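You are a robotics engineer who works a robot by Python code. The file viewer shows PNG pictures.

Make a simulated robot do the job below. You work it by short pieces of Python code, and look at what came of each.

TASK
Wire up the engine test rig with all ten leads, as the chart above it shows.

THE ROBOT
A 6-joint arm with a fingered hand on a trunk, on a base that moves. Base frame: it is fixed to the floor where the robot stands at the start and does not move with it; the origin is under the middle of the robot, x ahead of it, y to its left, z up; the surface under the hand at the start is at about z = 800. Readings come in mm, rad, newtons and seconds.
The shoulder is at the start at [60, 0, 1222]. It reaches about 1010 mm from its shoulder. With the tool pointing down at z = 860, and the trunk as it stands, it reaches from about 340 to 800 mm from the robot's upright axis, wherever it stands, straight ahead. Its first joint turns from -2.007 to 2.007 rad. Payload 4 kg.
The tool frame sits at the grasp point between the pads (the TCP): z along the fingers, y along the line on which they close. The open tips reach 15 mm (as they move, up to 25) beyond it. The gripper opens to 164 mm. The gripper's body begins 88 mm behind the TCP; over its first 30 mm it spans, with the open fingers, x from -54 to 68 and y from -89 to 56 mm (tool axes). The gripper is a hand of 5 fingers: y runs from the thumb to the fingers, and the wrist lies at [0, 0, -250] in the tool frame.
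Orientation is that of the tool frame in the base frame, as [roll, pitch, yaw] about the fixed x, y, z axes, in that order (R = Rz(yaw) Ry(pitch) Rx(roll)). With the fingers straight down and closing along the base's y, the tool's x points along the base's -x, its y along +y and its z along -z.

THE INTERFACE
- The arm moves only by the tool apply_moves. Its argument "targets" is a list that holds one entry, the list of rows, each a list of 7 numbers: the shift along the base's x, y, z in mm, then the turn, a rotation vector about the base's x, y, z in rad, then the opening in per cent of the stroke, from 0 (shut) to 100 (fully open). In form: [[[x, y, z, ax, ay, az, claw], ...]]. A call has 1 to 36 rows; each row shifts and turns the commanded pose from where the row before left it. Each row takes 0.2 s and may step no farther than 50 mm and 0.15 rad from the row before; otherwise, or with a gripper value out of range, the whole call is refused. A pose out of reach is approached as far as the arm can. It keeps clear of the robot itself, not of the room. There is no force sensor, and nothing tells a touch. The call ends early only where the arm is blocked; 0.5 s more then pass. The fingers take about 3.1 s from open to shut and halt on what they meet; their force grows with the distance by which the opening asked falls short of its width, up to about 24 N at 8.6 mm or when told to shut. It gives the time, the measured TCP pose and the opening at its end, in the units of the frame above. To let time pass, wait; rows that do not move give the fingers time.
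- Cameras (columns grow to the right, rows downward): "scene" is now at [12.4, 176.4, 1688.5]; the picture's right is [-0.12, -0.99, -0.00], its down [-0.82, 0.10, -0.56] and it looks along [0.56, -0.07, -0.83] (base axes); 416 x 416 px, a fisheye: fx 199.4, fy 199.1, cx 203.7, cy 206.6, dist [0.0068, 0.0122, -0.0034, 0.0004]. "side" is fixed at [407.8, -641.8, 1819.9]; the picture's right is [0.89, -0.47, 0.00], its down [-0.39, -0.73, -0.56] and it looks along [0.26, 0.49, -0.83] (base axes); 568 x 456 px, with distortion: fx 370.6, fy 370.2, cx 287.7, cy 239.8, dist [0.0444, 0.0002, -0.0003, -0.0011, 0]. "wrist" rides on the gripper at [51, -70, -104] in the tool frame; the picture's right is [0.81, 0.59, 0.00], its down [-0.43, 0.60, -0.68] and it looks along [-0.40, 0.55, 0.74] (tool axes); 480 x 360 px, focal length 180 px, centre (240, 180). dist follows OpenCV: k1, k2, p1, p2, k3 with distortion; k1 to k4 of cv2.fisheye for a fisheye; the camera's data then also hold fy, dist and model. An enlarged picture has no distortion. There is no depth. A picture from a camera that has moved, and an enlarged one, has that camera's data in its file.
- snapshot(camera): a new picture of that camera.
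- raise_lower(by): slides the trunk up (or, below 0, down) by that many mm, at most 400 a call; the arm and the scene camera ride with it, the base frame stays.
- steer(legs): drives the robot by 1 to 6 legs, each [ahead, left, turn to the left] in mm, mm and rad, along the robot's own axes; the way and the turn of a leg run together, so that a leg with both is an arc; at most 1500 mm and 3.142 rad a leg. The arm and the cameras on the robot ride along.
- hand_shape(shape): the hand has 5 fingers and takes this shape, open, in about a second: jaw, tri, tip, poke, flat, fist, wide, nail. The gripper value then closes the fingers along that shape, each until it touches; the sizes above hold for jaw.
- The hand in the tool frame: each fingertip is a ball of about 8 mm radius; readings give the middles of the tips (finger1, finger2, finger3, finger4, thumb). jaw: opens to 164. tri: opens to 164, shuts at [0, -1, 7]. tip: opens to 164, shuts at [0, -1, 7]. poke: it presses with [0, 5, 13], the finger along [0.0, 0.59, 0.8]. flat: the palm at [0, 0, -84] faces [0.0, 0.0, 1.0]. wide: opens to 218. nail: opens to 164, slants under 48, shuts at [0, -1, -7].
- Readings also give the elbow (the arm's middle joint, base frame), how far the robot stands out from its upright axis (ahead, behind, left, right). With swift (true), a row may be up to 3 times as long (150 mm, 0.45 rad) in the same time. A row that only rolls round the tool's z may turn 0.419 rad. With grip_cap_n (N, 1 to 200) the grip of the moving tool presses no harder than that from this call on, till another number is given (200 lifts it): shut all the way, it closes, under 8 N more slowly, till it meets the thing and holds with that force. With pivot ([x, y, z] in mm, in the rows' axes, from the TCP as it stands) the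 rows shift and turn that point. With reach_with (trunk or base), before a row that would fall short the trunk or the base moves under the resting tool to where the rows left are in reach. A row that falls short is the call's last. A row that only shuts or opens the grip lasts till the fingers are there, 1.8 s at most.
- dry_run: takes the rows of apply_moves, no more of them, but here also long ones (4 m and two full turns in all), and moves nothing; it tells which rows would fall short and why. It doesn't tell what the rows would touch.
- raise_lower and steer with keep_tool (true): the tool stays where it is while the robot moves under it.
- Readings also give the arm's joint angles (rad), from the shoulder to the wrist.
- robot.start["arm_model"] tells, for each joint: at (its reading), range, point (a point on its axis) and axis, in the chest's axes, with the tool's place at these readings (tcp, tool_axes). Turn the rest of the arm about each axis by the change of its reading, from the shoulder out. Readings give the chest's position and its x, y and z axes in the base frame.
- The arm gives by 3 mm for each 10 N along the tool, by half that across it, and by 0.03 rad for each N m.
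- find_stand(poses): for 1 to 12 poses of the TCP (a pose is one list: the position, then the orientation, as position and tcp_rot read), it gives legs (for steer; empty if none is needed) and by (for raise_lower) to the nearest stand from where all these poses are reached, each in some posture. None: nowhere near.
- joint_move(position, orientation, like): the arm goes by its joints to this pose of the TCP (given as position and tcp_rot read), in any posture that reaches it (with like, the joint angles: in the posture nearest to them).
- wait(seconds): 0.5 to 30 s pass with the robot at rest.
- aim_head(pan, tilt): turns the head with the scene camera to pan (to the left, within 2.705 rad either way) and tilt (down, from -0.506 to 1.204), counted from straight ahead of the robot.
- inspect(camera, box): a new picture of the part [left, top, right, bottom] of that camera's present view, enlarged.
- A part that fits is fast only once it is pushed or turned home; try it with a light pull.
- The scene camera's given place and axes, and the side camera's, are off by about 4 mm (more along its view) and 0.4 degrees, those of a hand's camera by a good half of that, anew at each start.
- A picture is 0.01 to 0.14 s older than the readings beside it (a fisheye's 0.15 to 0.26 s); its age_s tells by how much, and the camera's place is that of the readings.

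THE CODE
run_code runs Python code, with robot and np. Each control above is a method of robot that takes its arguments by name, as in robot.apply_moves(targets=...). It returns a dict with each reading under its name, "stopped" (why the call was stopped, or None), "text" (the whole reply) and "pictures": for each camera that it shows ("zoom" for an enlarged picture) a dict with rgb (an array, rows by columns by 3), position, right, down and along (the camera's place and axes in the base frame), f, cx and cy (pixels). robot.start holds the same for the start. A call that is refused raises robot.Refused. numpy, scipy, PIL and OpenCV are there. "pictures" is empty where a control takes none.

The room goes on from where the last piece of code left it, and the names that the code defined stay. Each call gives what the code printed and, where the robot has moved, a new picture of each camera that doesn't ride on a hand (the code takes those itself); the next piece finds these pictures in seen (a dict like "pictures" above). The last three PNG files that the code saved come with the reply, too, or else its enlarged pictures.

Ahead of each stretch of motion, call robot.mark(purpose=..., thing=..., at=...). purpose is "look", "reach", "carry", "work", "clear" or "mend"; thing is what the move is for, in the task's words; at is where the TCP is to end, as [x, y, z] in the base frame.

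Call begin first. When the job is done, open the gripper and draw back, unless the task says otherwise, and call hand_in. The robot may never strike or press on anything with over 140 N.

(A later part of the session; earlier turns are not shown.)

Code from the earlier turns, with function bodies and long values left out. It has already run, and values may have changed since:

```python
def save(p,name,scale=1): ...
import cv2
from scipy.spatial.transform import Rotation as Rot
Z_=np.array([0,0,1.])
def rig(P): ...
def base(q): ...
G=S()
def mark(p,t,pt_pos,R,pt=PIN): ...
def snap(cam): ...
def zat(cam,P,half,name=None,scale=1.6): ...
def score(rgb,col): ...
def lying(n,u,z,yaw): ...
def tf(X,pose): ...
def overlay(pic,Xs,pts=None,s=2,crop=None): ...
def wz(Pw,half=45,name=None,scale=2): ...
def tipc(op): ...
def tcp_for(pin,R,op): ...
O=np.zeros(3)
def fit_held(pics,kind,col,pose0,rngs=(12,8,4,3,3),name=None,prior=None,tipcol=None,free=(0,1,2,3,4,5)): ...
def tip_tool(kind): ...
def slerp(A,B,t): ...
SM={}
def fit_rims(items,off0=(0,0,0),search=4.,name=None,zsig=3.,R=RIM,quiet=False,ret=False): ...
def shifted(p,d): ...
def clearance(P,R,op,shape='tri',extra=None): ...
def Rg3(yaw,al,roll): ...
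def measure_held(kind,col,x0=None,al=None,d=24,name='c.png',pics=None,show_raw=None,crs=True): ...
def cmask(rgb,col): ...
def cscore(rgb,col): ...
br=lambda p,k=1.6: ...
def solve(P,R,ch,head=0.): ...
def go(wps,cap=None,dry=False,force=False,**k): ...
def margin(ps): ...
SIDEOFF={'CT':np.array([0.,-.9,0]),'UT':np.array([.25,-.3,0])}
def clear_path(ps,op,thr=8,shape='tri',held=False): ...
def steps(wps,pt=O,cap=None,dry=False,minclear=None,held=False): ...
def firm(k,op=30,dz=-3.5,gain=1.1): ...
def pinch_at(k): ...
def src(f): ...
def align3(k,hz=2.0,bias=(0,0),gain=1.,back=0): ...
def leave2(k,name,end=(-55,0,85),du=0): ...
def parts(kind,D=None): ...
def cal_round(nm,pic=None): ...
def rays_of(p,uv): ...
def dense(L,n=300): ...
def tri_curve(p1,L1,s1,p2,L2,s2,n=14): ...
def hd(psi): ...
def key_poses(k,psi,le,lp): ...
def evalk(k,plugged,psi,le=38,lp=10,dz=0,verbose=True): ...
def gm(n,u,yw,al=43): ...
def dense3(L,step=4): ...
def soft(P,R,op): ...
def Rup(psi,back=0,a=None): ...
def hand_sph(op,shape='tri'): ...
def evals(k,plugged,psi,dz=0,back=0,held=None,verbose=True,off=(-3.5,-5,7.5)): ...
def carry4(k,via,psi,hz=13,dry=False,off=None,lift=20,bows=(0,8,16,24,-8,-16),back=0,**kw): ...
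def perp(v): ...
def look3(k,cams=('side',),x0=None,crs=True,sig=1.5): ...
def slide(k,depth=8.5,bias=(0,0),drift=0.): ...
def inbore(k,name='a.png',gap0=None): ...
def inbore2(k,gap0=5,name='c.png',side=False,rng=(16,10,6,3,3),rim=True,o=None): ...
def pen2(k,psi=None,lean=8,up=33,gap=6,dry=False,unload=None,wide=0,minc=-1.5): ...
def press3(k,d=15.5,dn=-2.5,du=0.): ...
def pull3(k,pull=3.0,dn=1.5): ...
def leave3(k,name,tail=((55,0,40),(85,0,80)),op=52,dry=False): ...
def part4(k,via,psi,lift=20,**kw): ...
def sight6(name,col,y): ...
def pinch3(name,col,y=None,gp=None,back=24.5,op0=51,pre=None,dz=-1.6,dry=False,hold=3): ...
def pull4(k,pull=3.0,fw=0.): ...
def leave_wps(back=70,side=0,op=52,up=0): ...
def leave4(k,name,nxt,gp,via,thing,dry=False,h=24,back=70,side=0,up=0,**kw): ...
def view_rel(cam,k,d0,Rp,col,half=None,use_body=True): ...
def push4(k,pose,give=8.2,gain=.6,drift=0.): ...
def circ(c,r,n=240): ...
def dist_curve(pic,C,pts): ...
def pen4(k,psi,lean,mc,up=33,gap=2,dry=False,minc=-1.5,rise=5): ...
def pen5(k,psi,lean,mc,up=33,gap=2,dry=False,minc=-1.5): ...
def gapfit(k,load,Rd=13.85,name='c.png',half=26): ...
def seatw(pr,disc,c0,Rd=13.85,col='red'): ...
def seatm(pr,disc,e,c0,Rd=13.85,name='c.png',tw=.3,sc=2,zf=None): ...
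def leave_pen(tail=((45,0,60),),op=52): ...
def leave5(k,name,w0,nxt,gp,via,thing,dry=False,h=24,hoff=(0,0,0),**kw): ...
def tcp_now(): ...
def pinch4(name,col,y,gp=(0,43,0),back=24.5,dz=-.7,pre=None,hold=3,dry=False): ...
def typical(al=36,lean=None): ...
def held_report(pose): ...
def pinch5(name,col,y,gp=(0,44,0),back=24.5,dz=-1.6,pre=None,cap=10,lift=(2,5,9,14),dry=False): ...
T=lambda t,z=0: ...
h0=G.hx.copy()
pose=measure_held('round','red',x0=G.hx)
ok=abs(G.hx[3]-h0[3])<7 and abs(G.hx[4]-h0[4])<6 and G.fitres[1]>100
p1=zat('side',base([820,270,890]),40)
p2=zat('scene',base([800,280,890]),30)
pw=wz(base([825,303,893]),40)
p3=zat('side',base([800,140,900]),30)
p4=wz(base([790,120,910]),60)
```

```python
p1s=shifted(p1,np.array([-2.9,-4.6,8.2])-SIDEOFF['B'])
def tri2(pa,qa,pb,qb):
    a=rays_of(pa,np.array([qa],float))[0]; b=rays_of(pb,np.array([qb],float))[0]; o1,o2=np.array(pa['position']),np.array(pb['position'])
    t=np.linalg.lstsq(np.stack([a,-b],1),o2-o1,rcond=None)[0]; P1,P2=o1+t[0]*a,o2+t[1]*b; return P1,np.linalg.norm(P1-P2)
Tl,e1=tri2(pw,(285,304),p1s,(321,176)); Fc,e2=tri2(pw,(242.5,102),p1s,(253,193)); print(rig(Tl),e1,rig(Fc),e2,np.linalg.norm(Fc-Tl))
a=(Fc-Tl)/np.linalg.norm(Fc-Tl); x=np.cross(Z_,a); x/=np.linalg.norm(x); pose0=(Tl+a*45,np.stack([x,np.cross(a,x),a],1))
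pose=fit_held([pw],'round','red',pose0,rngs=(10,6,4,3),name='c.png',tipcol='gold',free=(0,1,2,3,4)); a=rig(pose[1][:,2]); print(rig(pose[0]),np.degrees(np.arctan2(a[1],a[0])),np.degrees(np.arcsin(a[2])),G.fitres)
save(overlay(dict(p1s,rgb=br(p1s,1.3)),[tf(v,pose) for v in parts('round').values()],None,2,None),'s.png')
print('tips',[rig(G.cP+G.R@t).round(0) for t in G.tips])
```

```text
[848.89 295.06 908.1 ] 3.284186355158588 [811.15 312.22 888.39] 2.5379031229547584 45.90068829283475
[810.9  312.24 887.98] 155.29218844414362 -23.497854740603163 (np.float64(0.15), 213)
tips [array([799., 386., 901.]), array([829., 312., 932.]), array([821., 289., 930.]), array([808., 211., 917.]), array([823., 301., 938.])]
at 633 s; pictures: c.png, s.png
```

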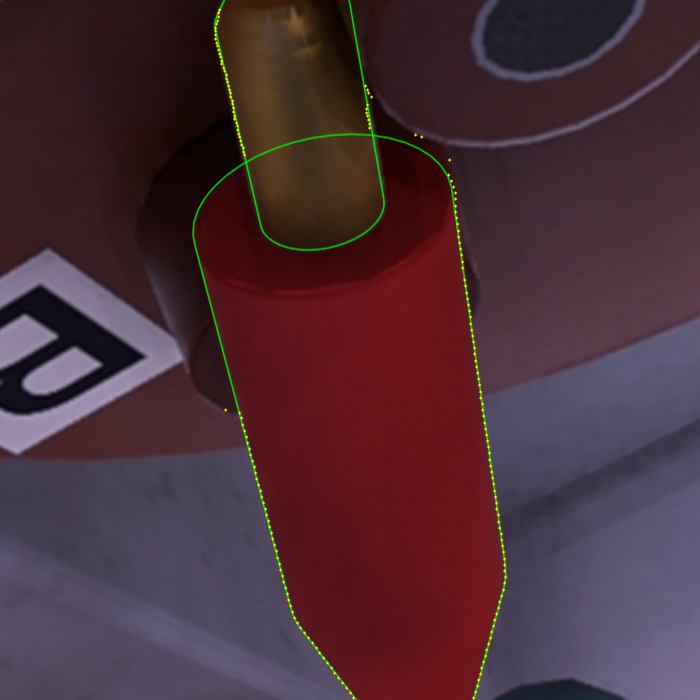

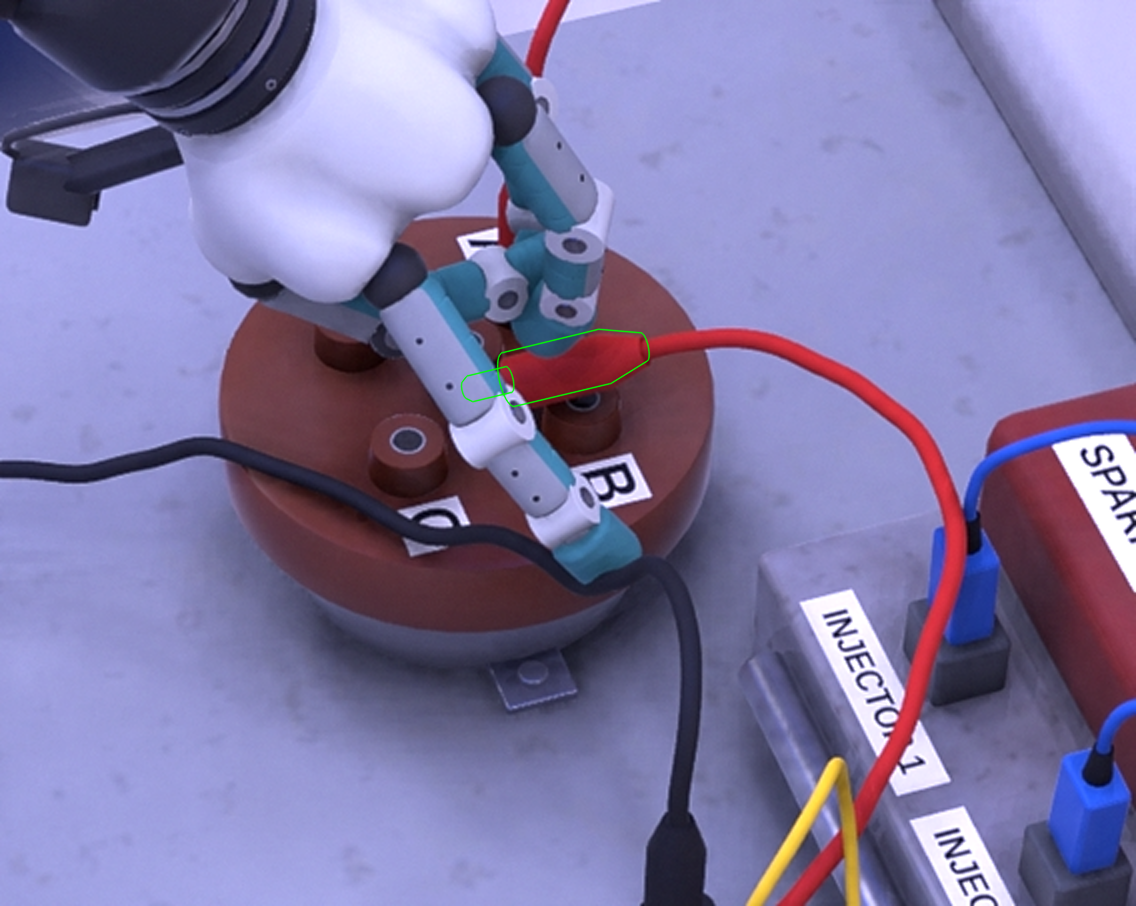

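```python
PL=pose; 
def air_grasp(pose,arel,back=24.5,deep=2.5,dy=0,roll=0):
    ax=pose[1][:,2]; a=rig(ax); yw=np.arctan2(a[1],a[0]); pit=-np.degrees(np.arcsin(a[2])); up=Z_-ax*(ax@Z_); up/=np.linalg.norm(up)
    R=Rg3(yw+np.radians(dy),arel+pit,0); R=Rot.from_rotvec(ax*np.radians(roll)).as_matrix()@R; up=Rot.from_rotvec(ax*np.radians(roll)).as_matrix()@up
    return pose[0]-back*ax-deep*up,R
G.target=None; G.lying.pop('kL',None)
for arel in (38,42,48):
    for roll in (0,-15,15):
        pin,R=air_grasp(PL,arel,roll=roll); m,q=solve(tcp_for(pin,R,36),R,G.chest); c={}
        for op in (48,36,14):
            for k,d in clearance(tcp_for(pin,R,max(op,20)),R,op).items(): c[k]=min(c.get(k,99),d)
        print(arel,roll,'margin %.2f'%m,q[4:].round(2),{'-'.join(k):round(float(v),1) for k,v in c.items() if v<6})
```

```text
38 0 margin -0.07 [0.36 1.61 0.79] {}
38 -15 margin -0.03 [0.48 1.44 0.5 ] {'f3-B': 3.8}
38 15 margin -0.43 [0.26 1.73 1.01] {'f2-B': 3.5}
42 0 margin -0.19 [0.32 1.6  0.82] {}
42 -15 margin 0.09 [0.45 1.33 0.49] {'f3-B': 3.8}
42 15 margin -0.34 [0.21 1.69 1.02] {'f2-B': 3.5}
48 0 margin -0.00 [0.25 1.42 0.81] {}
48 -15 margin 0.25 [0.42 1.17 0.5 ] {'f3-B': 3.8}
48 15 margin -0.21 [0.14 1.63 1.04] {'f2-B': 3.5}
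at 633 s; pictures: none, as the robot has not moved
```

```python
for arel in (40,44):
    for roll in (-15,-22,-30,-40):
        pin,R=air_grasp(PL,arel,roll=roll,deep=2.5); m,q=solve(tcp_for(pin,R,36),R,G.chest); m2,_=solve(tcp_for(pin+[0,0,25],R,48),R,G.chest); c={}
        for op in (46,36,14):
            for k,d in clearance(tcp_for(pin,R,max(op,20)),R,op).items(): c[k]=min(c.get(k,99),d)
        P=tcp_for(pin,R,36)
        print(arel,roll,'margin %.2f %.2f'%(m,m2),q[4:].round(2),{'-'.join(k):round(float(v),1) for k,v in c.items() if v<8},'f1',rig(P+R@[110,-36,-9]).round(0),'f4',rig(P+R@[-110,-36,-9]).round(0),'wrist',rig(P-R[:,2]*250).round(0))
```

```text
40 -15 margin 0.03 0.02 [0.47 1.38 0.49] {'f3-B': 3.8} f1 [822. 410. 960.] f4 [753. 207. 908.] wrist [ 902.  219. 1129.]
40 -22 margin 0.10 0.09 [0.54 1.31 0.33] {'f3-B': 2.1} f1 [813. 402. 970.] f4 [758. 203. 894.] wrist [ 896.  199. 1123.]
40 -30 margin 0.16 0.15 [0.63 1.26 0.15] {'f3-B': -0.2} f1 [804. 392. 979.] f4 [764. 201. 878.] wrist [ 891.  177. 1113.]
40 -40 margin 0.19 0.18 [ 0.75  1.23 -0.08] {'f3-B': -2.9} f1 [792. 377. 989.] f4 [773. 200. 859.] wrist [ 886.  151. 1096.]
44 -15 margin 0.14 0.13 [0.44 1.27 0.49] {'f3-B': 3.8} f1 [819. 411. 957.] f4 [751. 209. 904.] wrist [ 886.  223. 1135.]
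44 -22 margin 0.22 0.20 [0.53 1.2  0.33] {'f3-B': 2.1} f1 [811. 404. 967.] f4 [756. 205. 891.] wrist [ 879.  202. 1128.]
44 -30 margin 0.27 0.25 [0.64 1.14 0.13] {'f3-B': -0.2} f1 [802. 394. 976.] f4 [762. 203. 876.] wrist [ 873.  178. 1117.]
44 -40 margin 0.29 0.28 [ 0.78  1.12 -0.12] {'f3-B': -2.9} f1 [790. 379. 986.] f4 [771. 203. 857.] wrist [ 869.  150. 1100.]
at 633 s; pictures: none, as the robot has not moved
```

```python
pin,R=air_grasp(PL,43,roll=-15); R0=G.cR; pt=tipc(46)
wp=[(G.cP+R0@pt+[0,0,10],slerp(R0,R,.06),12),(pin+base([0,0,52]),slerp(R0,R,.4),35),(pin+base([0,0,40]),slerp(R0,R,.8),48),(pin+base([0,0,27]),R,48)]
ps=go(wp,pt=pt,dry=True); clear_path(ps,48,thr=8); print(margin(ps)); print([rig(P+R_@pt).round(0) for P,R_ in ps][::2])
mark('mend',G.thing,tcp_for(pin,R,36),R,O); go(wp,pt=pt)
def refit(pose,name='c.png'):
    pw=wz(pose[0]-pose[1][:,2]*14,46,'a.png'); pose=fit_held([pw],'round',G.col,pose,rngs=(16,10,6,4,3),name=name,tipcol='gold',free=(0,1,2,3,4)); a=rig(pose[1][:,2])
    print('  face',rig(pose[0]),'yaw %.1f pitch %.1f'%(np.degrees(np.arctan2(a[1],a[0])),np.degrees(np.arcsin(a[2]))),G.fitres); return pose
PL2=refit(PL)
```

```text
rows 12 q end [-0.23  1.11  0.91  0.45  1.32  0.5 ] min|J6| 0.45 max step 0.28
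(np.float64(0.09479419620874907), np.float64(0.4510662550911295), np.float64(0.2847415018701791))
[array([847., 303., 948.]), array([841., 303., 950.]), array([832., 303., 947.]), array([832., 303., 943.]), array([832., 303., 936.]), array([832., 303., 925.])]
  rows 12 q end [-0.23  1.11  0.91  0.45  1.32  0.5 ] min|J6| 0.45 max step 0.28
t 635.7 stopped None | tcp rig [812.54 304.81 937.9 ] meas-cmd [ 0.66 -1.1  -0.33] rot [3.5 3.2 6.7] w 48.3 q [-0.23  1.1   0.92  0.45  1.32  0.49]
   tips [[112.8, -37.6, -10.4], [17.8, 26.2, 6.3], [-18.0, 26.8, 6.0], [-112.2, -37.1, -10.8], [-0.3, -32.1, 7.0]]
  face [812.75 310.25 889.24] yaw 155.3 pitch -20.1 (np.float64(0.24), 112)
at 636 s; pictures: scene, side, a.png, c.png
```

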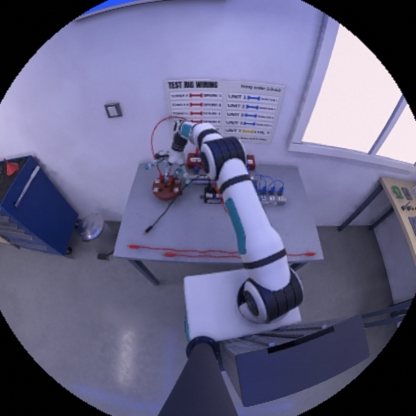

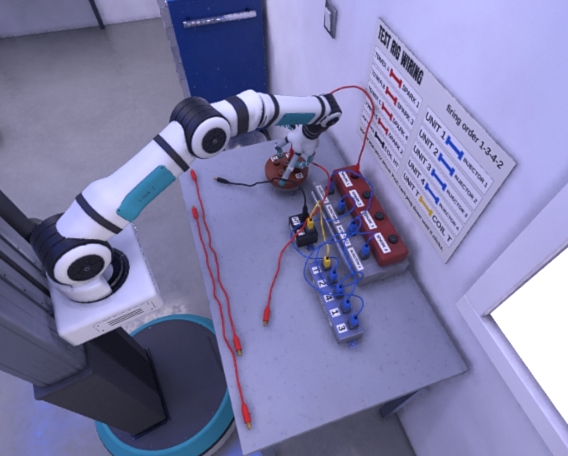

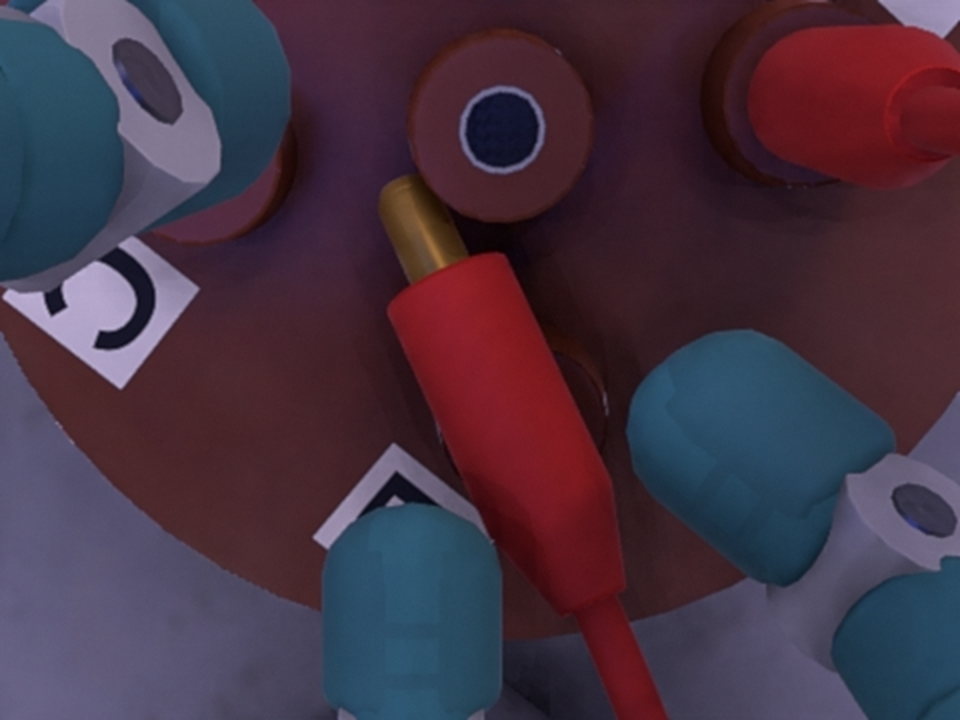

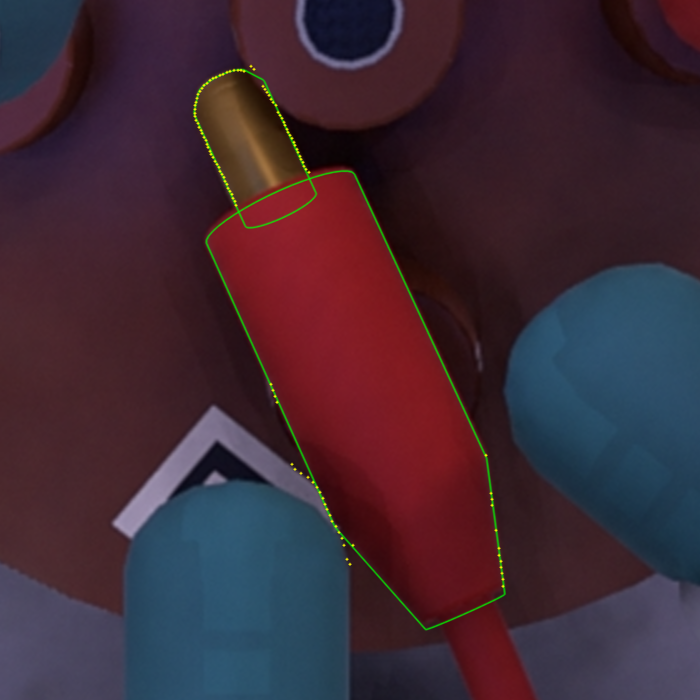

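```python
pM=wz(base(SM['M']+[-2,-5,8]),30); oM=fit_rims([(pM,'M')],off0=(-2,-5,8),search=5,zsig=3.)
oM0=fit_rims([(pw,'M')],off0=(-2.9,-4.05,7.8),search=4,zsig=3.)
def refit2(pose,prior_pose,w=1.):
    pw=wz(pose[0]-pose[1][:,2]*14,46); v=pose[0]-pw['position']; v/=np.linalg.norm(v)
    pr=lambda p:np.r_[[(p[0]-prior_pose[0])@v*w]*3,np.tile((p[1][:,2]-prior_pose[1][:,2])@v*57*.6,3)]
    pose=fit_held([pw],'round',G.col,pose,rngs=(6,4,3),name='c.png',tipcol='gold',free=(0,1,2,3,4),prior=pr); a=rig(pose[1][:,2])
    print('  face',rig(pose[0]),'yaw %.1f pitch %.1f'%(np.degrees(np.arctan2(a[1],a[0])),np.degrees(np.arcsin(a[2]))),G.fitres); return pose
PL3=refit2(PL2,(PL[0]+base(oM-oM0),PL[1]))
```

```text
rims: shift [-0.82 -5.03  9.31] res 0.22 [('M', 40)]
  rims: shift [-2.31 -3.05  8.7 ] res 0.24 [('M', 32)]
  face [812.63 310.23 888.59] yaw 155.7 pitch -23.4 (np.float64(0.15), 128)
at 636 s; pictures: c.png
```

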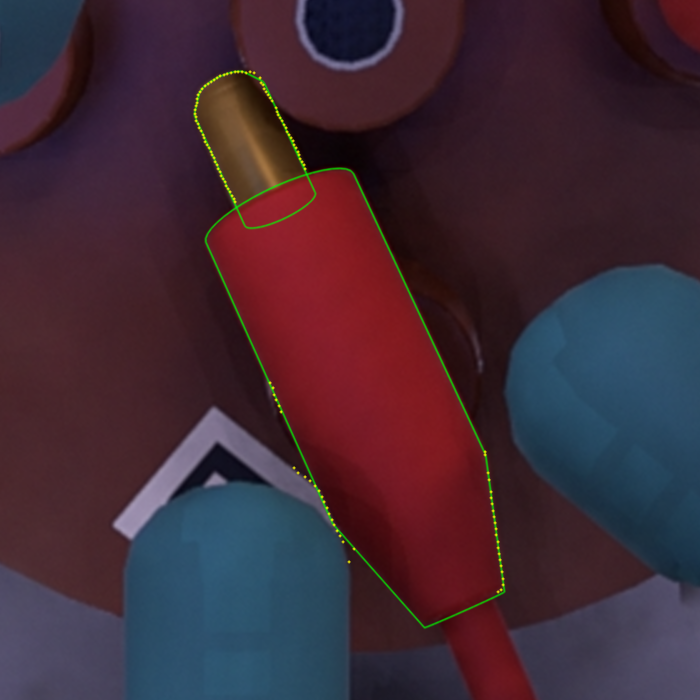

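```python
pin,R=air_grasp(PL3,43,roll=-15,deep=2.8,back=25); ax=PL3[1][:,2]; upv=-(R[:,1]-ax*(ax@R[:,1])); upv/=np.linalg.norm(upv); print(rig(upv),rig(pin))
wp=[(tcp_for(pin+upv*17,R,48),R,48),(tcp_for(pin+upv*7,R,48),R,48),(tcp_for(pin+upv*.5,R,48),R,48),(tcp_for(pin,R,42),R,42),(tcp_for(pin,R,37),R,36),(tcp_for(pin,R,33),R,31),(tcp_for(pin,R,32),R,26),(tcp_for(pin,R,32),R,26)]
wp+=[(tcp_for(pin+base(d),R,32),R,26) for d in ((0,-1,3),(0,-2,9),(0,-2.5,15),(0,-2.5,18))]
ps=steps(wp,pt=O,dry=True); clear_path(ps,[max(w[2],32) for w in wp],thr=6); print(margin(ps))
mark('mend',G.thing,wp[7][0],R,O); steps(wp,pt=O)
pose=measure_held('round','red',al=43,d=25,show_raw='a.png'); held_report(pose)
```

```text
[-0.46 -0.08  0.89] [834.81 300.98 896.02]
  near: {'f3-B': (4.6, 6)}
(np.float64(0.08399238362375594), np.float64(1.2875575879391294), np.float64(0.03666119960021863))
t 639.1 stopped None | tcp rig [819.27 298.67 928.5 ] meas-cmd [-0.11 -1.41  0.87] rot [0.4 0.8 8.1] w 26.5 q [-0.22  1.14  0.87  0.44  1.33  0.48]
   tips [[112.8, -37.6, -10.4], [14.6, 18.8, 8.4], [-14.5, 19.1, 6.7], [-113.3, -37.0, -11.3], [0.2, -21.7, 5.5]]
  held: face [-3.53  1.73 28.69] alpha,lean,roll [44.59 -2.97  0.46] | pinch behind face 27.3 off axis [ 2.15 -2.6  -0.  ] (np.float64(0.88), 129)
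  face [811.16 305.89 900.47] tips in plug [array([ 16.7,  -2.2, -27.3]), array([-12.4,  -3. , -27.3]), array([  3.5, -33. ,  -0.3])]
at 639 s; pictures: scene, side, a.png, c.png
```

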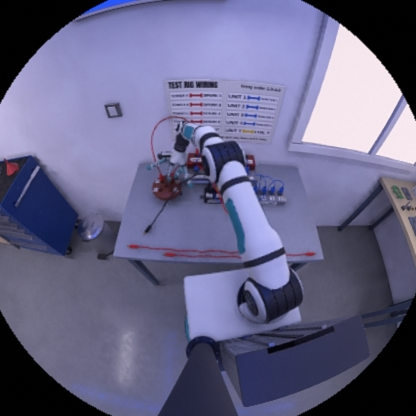

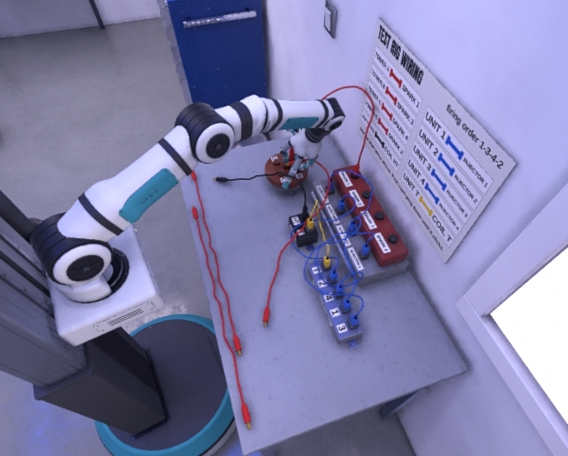

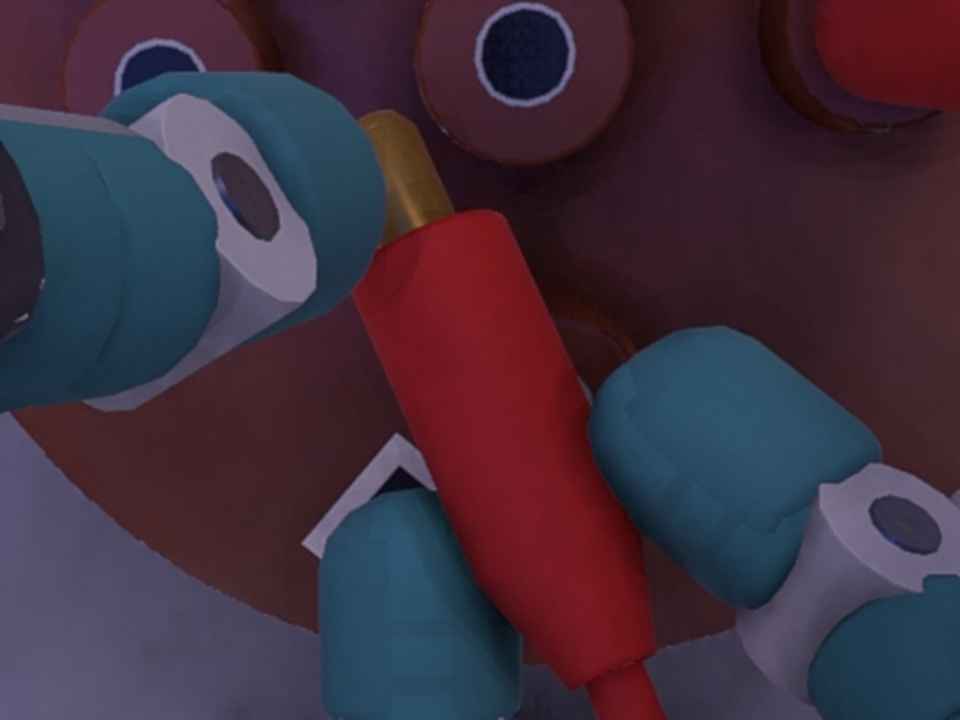

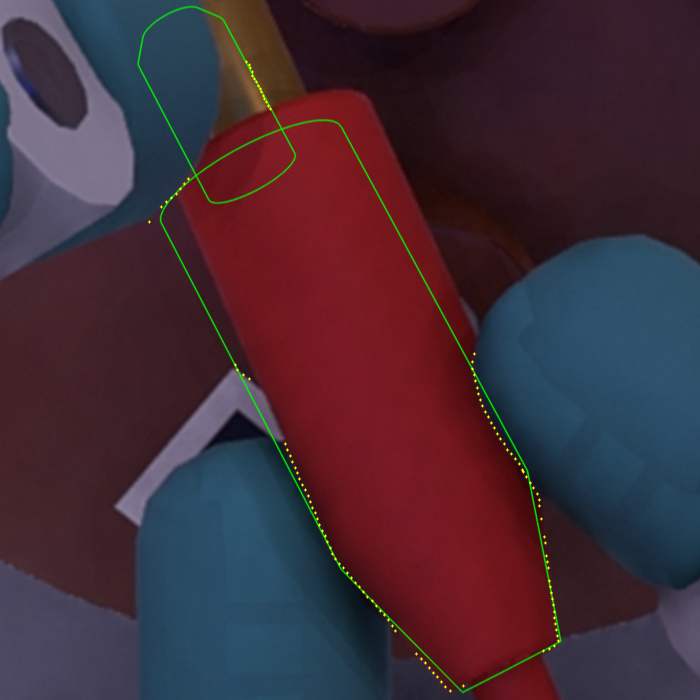

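```python
_score0,_cscore0,_cmask0=score,cscore,cmask
def score(rgb,col):
    if col!='red2': return _score0(rgb,col)
    a=cv2.GaussianBlur(rgb.astype(np.float32),(0,0),0.7); return (a[...,0]-1.6*a[...,1])/a[...,2].mean()
def cscore(rgb,col):
    if col!='red2': return _cscore0(rgb,col)
    a=cv2.GaussianBlur(rgb.astype(np.float32),(0,0),0.8)+4; return np.clip(np.log(a[...,0]/a[...,1]),.75,1.15)*2.5
def cmask(rgb,col):
    if col!='red2': return _cmask0(rgb,col)
    a=cv2.GaussianBlur(rgb.astype(np.float32),(0,0),1.0)+1; return (a[...,0]>2.75*a[...,1])&(a[...,2]>1.1*a[...,1])
p=G.hpics[0]['rgb']
for xy in ((240,190),(225,130),(290,300),(330,100),(280,160),(60,250),(270,50),(400,20)): print(xy,p[xy[1]-2:xy[1]+3,xy[0]-2:xy[0]+3].mean((0,1)).round(0))
pose=measure_held('round','red2',al=43,d=25); held_report(pose)
```

```text
(240, 190) [121.  26.  35.]
(225, 130) [128.  28.  36.]
(290, 300) [120.  25.  34.]
(330, 100) [53. 28. 42.]
(280, 160) [46. 20. 27.]
(60, 250) [70. 36. 40.]
(270, 50) [ 87.  78. 109.]
(400, 20) [53. 23. 30.]
  held: face [ 0.71 -1.93 25.14] alpha,lean,roll [42.49  0.7  -0.04] | pinch behind face 27.1 off axis [-0.33  3.52 -0.  ] (np.float64(0.2), 206)
  face [810.19 309.35 906.04] tips in plug [array([ 14.2,   4. , -26.2]), array([-14.9,   3. , -28. ]), array([ -0.5, -27.8,  -1.1])]
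at 639 s; pictures: c.png
```

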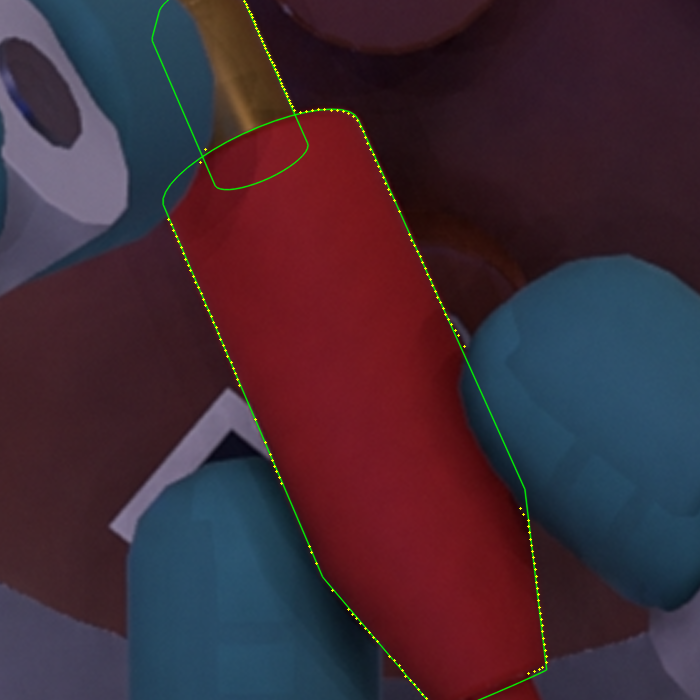

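```python
p=G.cP; R=G.cR
steps([(p+[0,0,z],R,o) for z,o in ((1,17),(2,8),(3,3),(3.5,3),(4,3),(4,3),(4,3),(4,3))],pt=O,cap=8)
pose=measure_held('round','red2',x0=G.hx,show_raw='a.png'); held_report(pose)
```

```text
t 641.4 stopped None | tcp rig [819.   297.82 933.2 ] meas-cmd [-0.38 -2.26  1.57] rot [0.4 0.8 8.1] w 20.7 q [-0.22  1.13  0.87  0.44  1.34  0.48]
   tips [[91.2, -28.2, 4.5], [14.0, 10.5, 5.3], [-15.2, 12.6, 5.9], [-88.7, -28.6, 5.1], [-0.3, -9.4, 2.7]]
  held: face [  0.42 -10.37  22.33] alpha,lean,roll [45.83  0.61 -0.06] | pinch behind face 27.4 off axis [-0.73  3.28 -0.  ] (np.float64(0.23), 230)
  face [803.32 309.8  915.68] tips in plug [array([ 13.9,   2.3, -26.7]), array([-15.3,   4.2, -28.1]), array([ -0.6, -13.4, -14.4])]
at 641 s; pictures: scene, side, a.png, c.png
```

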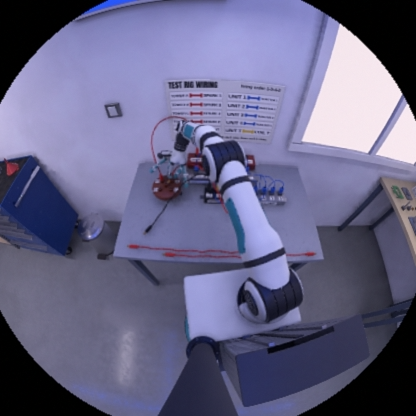

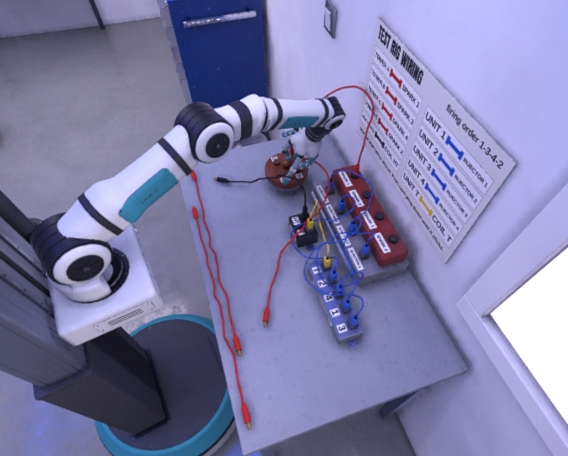

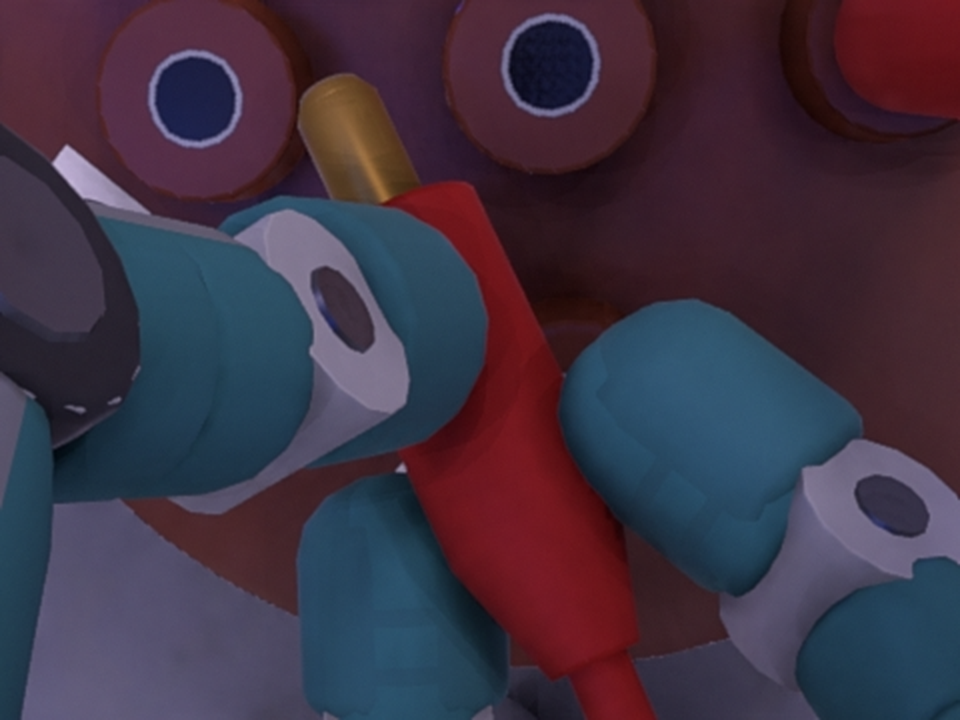

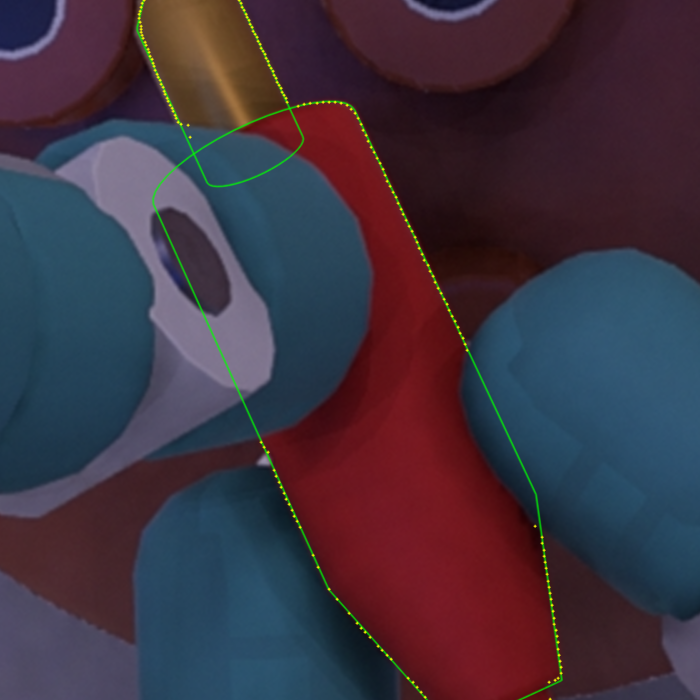

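```python
G.col='red2'
for psi in (-20,-12,-5,0,5,10): evals('B',[],psi)
print([ (rig(G.cP+G.R@t)).round(0) for t in G.tips])
```

```text
B [] psi -20 ['th-M -2', 'f1-cap 3', 'th-C 4'] margin 0.66 [-1.25  0.75  2.1 ] {}
B [] psi -12 ['th-C 2', 'th-M 2', 'f1-cap 3'] margin 0.77 [-1.4   0.64  2.13] {'th-blk': -2}
B [] psi -5 ['th-C 2', 'f1-cap 3', 'th-M 6'] margin 0.82 [-1.56  0.55  2.18] {'th-blk': -8}
B [] psi 0 ['th-C 1', 'f1-cap 3'] margin 0.77 [-1.7   0.49  2.24] {'th-blk': -5}
B [] psi 5 ['th-C 2', 'f1-cap 3'] margin 0.69 [-1.86  0.43  2.31] {'th-blk': 2}
B [] psi 10 ['th-C 2', 'f1-D 2', 'f1-cap 3'] margin 0.60 [-2.04  0.38  2.4 ] {'th-blk': 2}
[array([820., 391., 960.]), array([831., 313., 926.]), array([824., 286., 918.]), array([766., 225., 917.]), array([810., 303., 933.])]
at 641 s; pictures: none, as the robot has not moved
```

```python
Ri=Rup(0); pc=G.held[0]-G.held[1][:,2]*27; R0=G.cR; h0=G.hx.copy(); G.target=None
wp=[(base([829,300,936]),slerp(R0,Ri,.12),3),(base([831,301,948]),slerp(R0,Ri,.55),3)]
ps=go(wp,pt=pc,dry=True,wmax=.09); clear_path(ps,3,held=True); print(margin(ps))
mark('carry',G.thing,base(SM['B']+[-2.6,-4.6,8.2]),Ri,tip_tool('round')); go(wp,pt=pc,wmax=.09)
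pose=measure_held('round','red2',x0=G.hx,show_raw='a.png'); held_report(pose)
```

```text
rows 9 q end [-0.39  0.76  1.47 -0.09  0.6   0.73] min|J6| 0.6 max step 0.1
(np.float64(0.12399209611714723), np.float64(0.5964124398092949), np.float64(0.10466497556720133))
t 643.7 stopped None | tcp rig [820.77 300.73 950.1 ] meas-cmd [-0.64 -0.99  1.19] rot [3.9 2.5 8.9] w 18.6 q [-0.39  0.76  1.48 -0.07  0.6   0.71]
   tips [[89.3, -28.5, 5.0], [14.0, 10.5, 5.3], [-14.9, 11.0, 7.3], [-88.7, -28.6, 5.1], [0.2, -10.0, 3.0]]
  held: face [  1.48 -10.26  23.16] alpha,lean,roll [44.58  3.28  0.12] | pinch behind face 26.8 off axis [-0.39  3.13 -0.  ] (np.float64(0.43), 198)
  face [818.28 307.32 924.36] tips in plug [array([ 14.1,   2.2, -26.5]), array([-14.8,   4. , -27.1]), array([ -0.5, -14. , -14.6])]
at 644 s; pictures: scene, side, a.png, c.png
```

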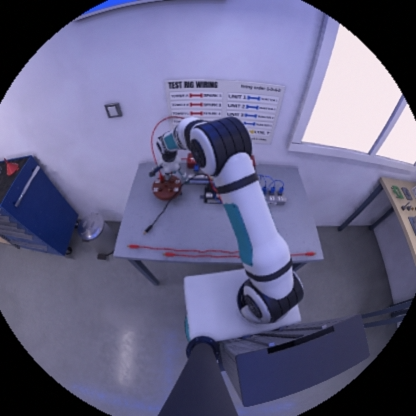

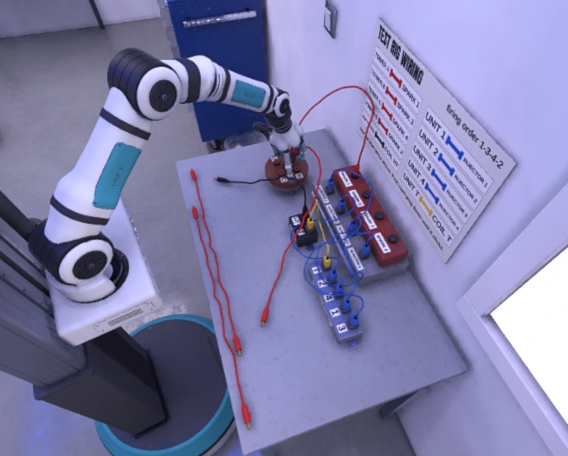

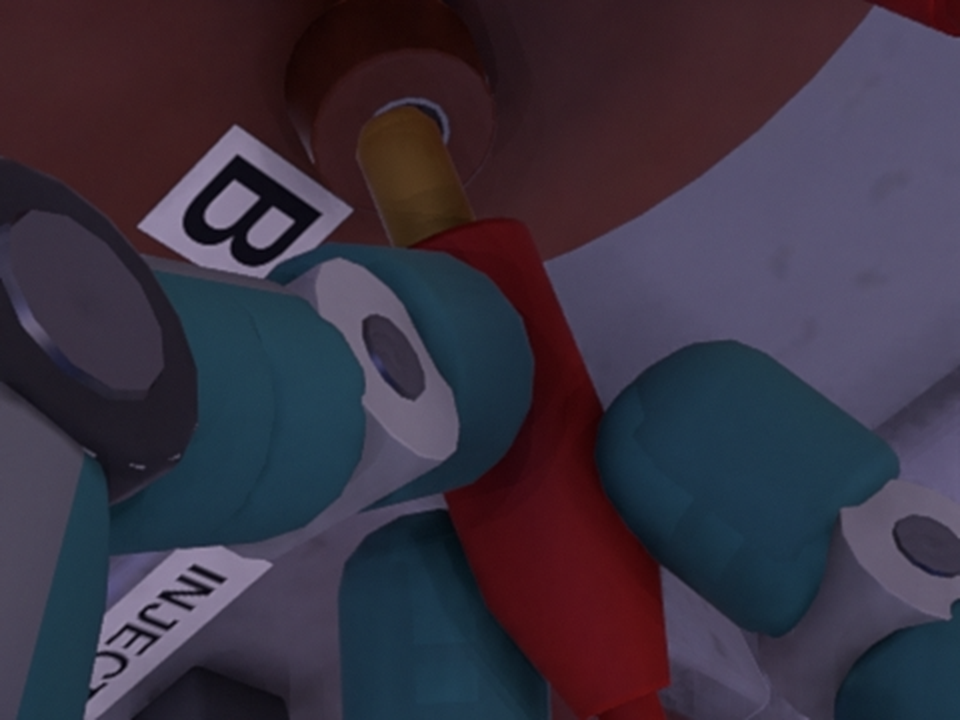

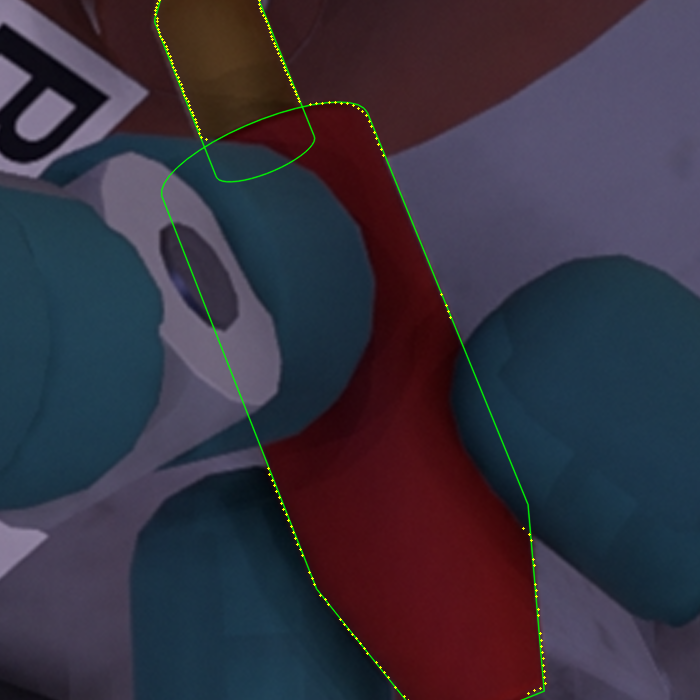

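```python
G.col='red'; pose=measure_held('round','red',x0=G.hx,crs=False)
Ri=Rup(0); pc=G.held[0]-G.held[1][:,2]*27; R0=G.cR; G.off=np.array([-2.6,-4.3,8.2]); G.h=hd(0); G.psi=0; tg=SM['B']+G.off
wp=[(base(tg+[0,0,41.8+20]),slerp(R0,Ri,.6),3),(base(tg+[0,0,41.8+14]),Ri,3),(base(tg+[0,0,41.8+9]),Ri,3)]
ps=go(wp,pt=pc,dry=True,wmax=.09); clear_path(ps,3,held=True); print(margin(ps)); go(wp,pt=pc,wmax=.09)
look3('B')
```

```text
held: face [  1.5  -10.23  23.08] alpha,lean,roll [44.37  3.26  0.32] | pinch behind face 26.7 off axis [-0.41  3.26 -0.  ] (np.float64(0.35), 230)
  rows 8 q end [-0.55  0.77  1.71 -1.49  0.5   1.99] min|J6| 0.43 max step 0.27
(np.float64(0.8489911248770659), np.float64(0.4311384099687222), np.float64(0.2657279752818048))
t 646.2 stopped None | tcp rig [823.05 300.38 931.5 ] meas-cmd [-0.2  -1.69  1.  ] rot [-0.2  8.8  7.4] w 17.0 q [-0.54  0.76  1.71 -1.48  0.49  1.97]
   tips [[89.3, -28.5, 5.0], [12.5, 8.7, 5.2], [-14.9, 11.0, 7.3], [-88.7, -28.6, 5.1], [0.1, -9.0, 3.2]]
  held: face [  1.15 -10.26  23.73] alpha,lean,roll [43.43  3.19  0.06] | pinch behind face 26.6 off axis [-0.87  2.59  0.  ] (np.float64(0.17), 240)
   side moves it by [-1.15 -0.43] sigma [0.27 0.29] edges 43 29 rim 40
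  wrist alone [ 0.22 -0.56  8.76] rim 40 prior [ 0.31 -0.59  8.72] | tip - hole [-0.72 -0.18  9.27] misfit 0.8 tilt n,u [ 0.44 -0.07] off [-1.55 -4.45  7.38]
at 646 s; pictures: scene, side, c.png, a.png
```

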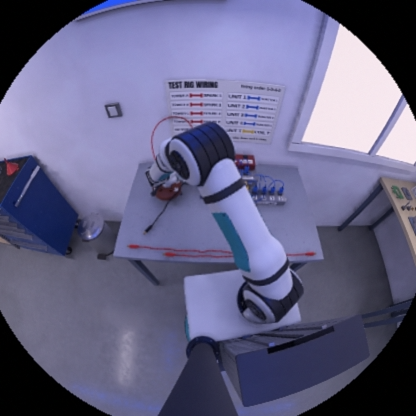

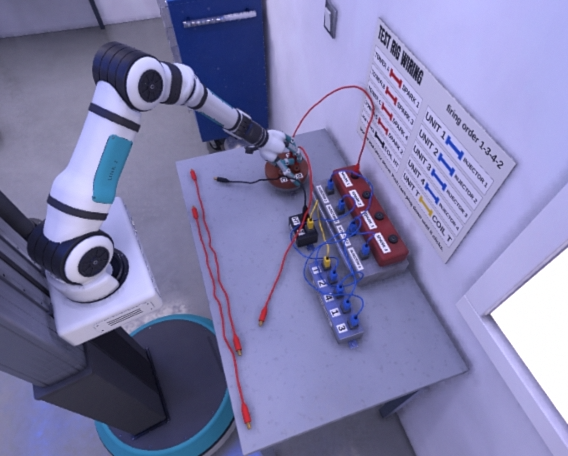

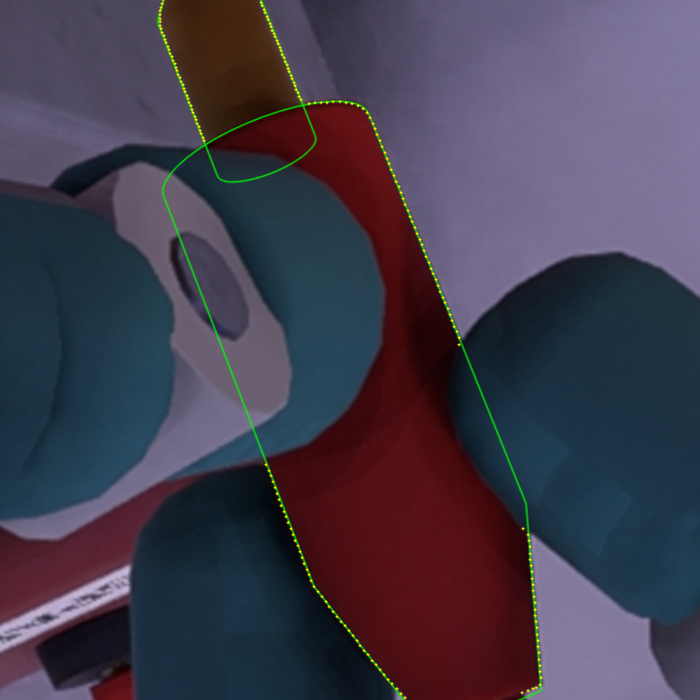

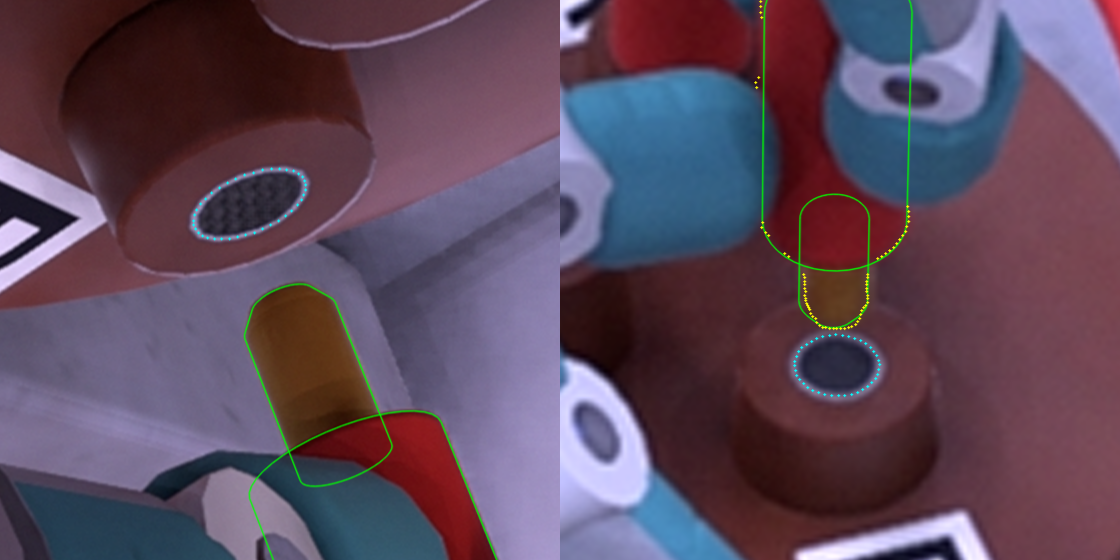

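```python
align3('B',hz=3); look3('B',crs=False); d=G.hole-G.tipw
if np.hypot(*d[:2])<1.2 and np.degrees(np.hypot(*G.axw[:2]))<3:
    slide('B',depth=9,drift=.3); pose=inbore('B')
```

```text
t 646.9 stopped None | tcp rig [824.02 300.02 925.6 ] meas-cmd [-0.25 -2.18  1.3 ] rot [-1.4  2.2  5.3] w 17.0 q [-0.54  0.78  1.71 -1.49  0.49  1.99]
   tips [[89.3, -28.5, 5.0], [12.5, 8.7, 5.2], [-14.9, 11.0, 7.3], [-88.7, -28.6, 5.1], [0.1, -9.0, 3.2]]
  held: face [  1.12 -10.31  23.66] alpha,lean,roll [43.52  3.08  0.05] | pinch behind face 26.6 off axis [-0.89  2.64 -0.  ] (np.float64(0.16), 240)
   side moves it by [ 0.44 -0.15] sigma [0.27 0.28] edges 42 29 rim 28
  wrist alone [ 0.88 -1.14  3.26] rim 40 prior [ 0.36 -0.94  3.52] | tip - hole [ 0.74 -1.    3.45] misfit 0.5 tilt n,u [ 0.29 -0.18] off [-2.15 -3.57  7.01]
at 647 s; pictures: scene, side, c.png, a.png
```

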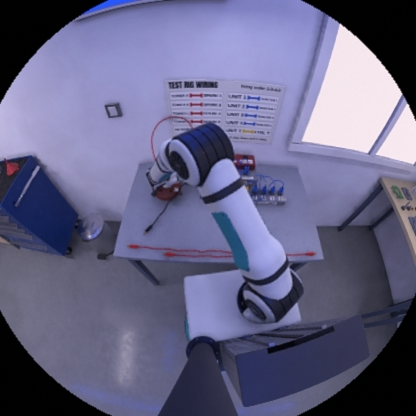

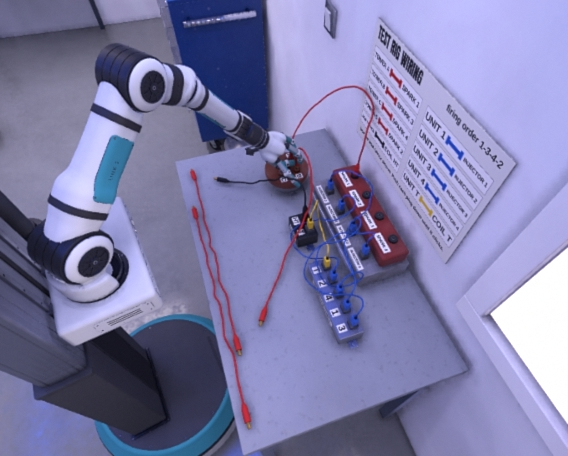

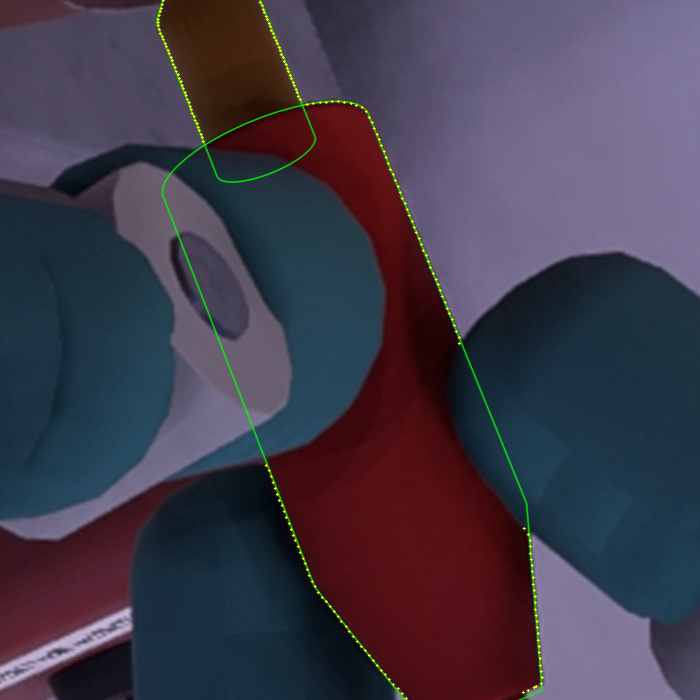

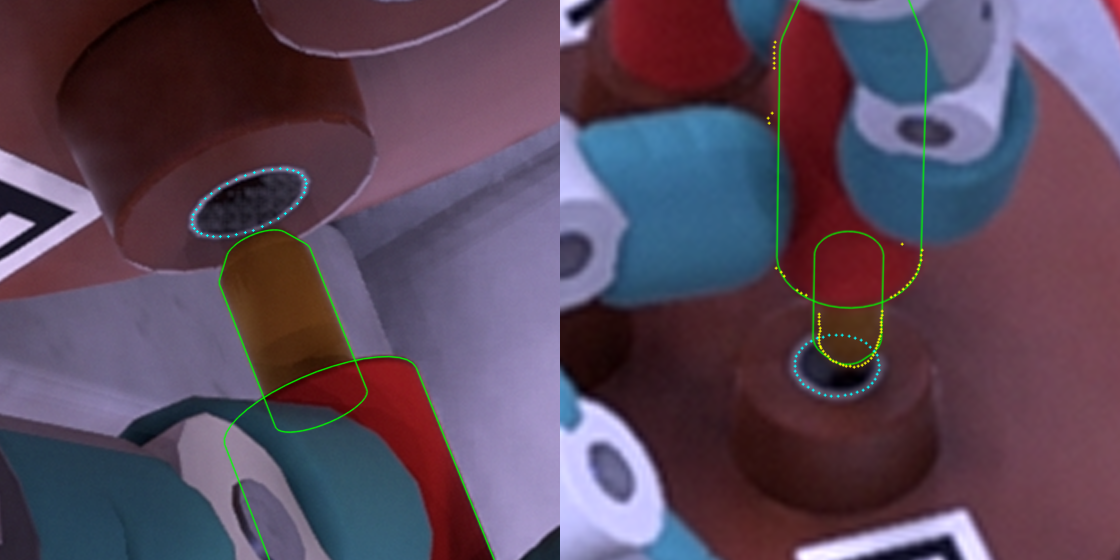

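```python
slide('B',depth=9,drift=.3); pose=inbore('B')
```

```text
t 648.3 stopped None | tcp rig [823.25 302.33 913.5 ] meas-cmd [ 0.03 -0.87  1.65] rot [-1.4  7.2  6. ] w 17.0 q [-0.54  0.8   1.7  -1.51  0.49  2.01]
   tips [[89.3, -28.5, 5.0], [12.5, 8.7, 5.2], [-14.9, 11.0, 7.3], [-88.7, -28.6, 5.1], [0.1, -9.0, 3.2]]
  down 12.1 load 0.5
  held: face [ 0.22 -9.41 23.73] alpha,lean,roll [41.53  0.97 -0.2 ] | pinch behind face 25.9 off axis [-0.99  2.82  0.  ] (np.float64(0.14), 173)
  load 0.5 gap about 6.9 face-hole [ 0.22 -0.81] tilt n,u [ 2.   -2.28] meas-cmd [ 0.03 -0.87  1.65]
at 648 s; pictures: scene, side, c.png, a.png
```

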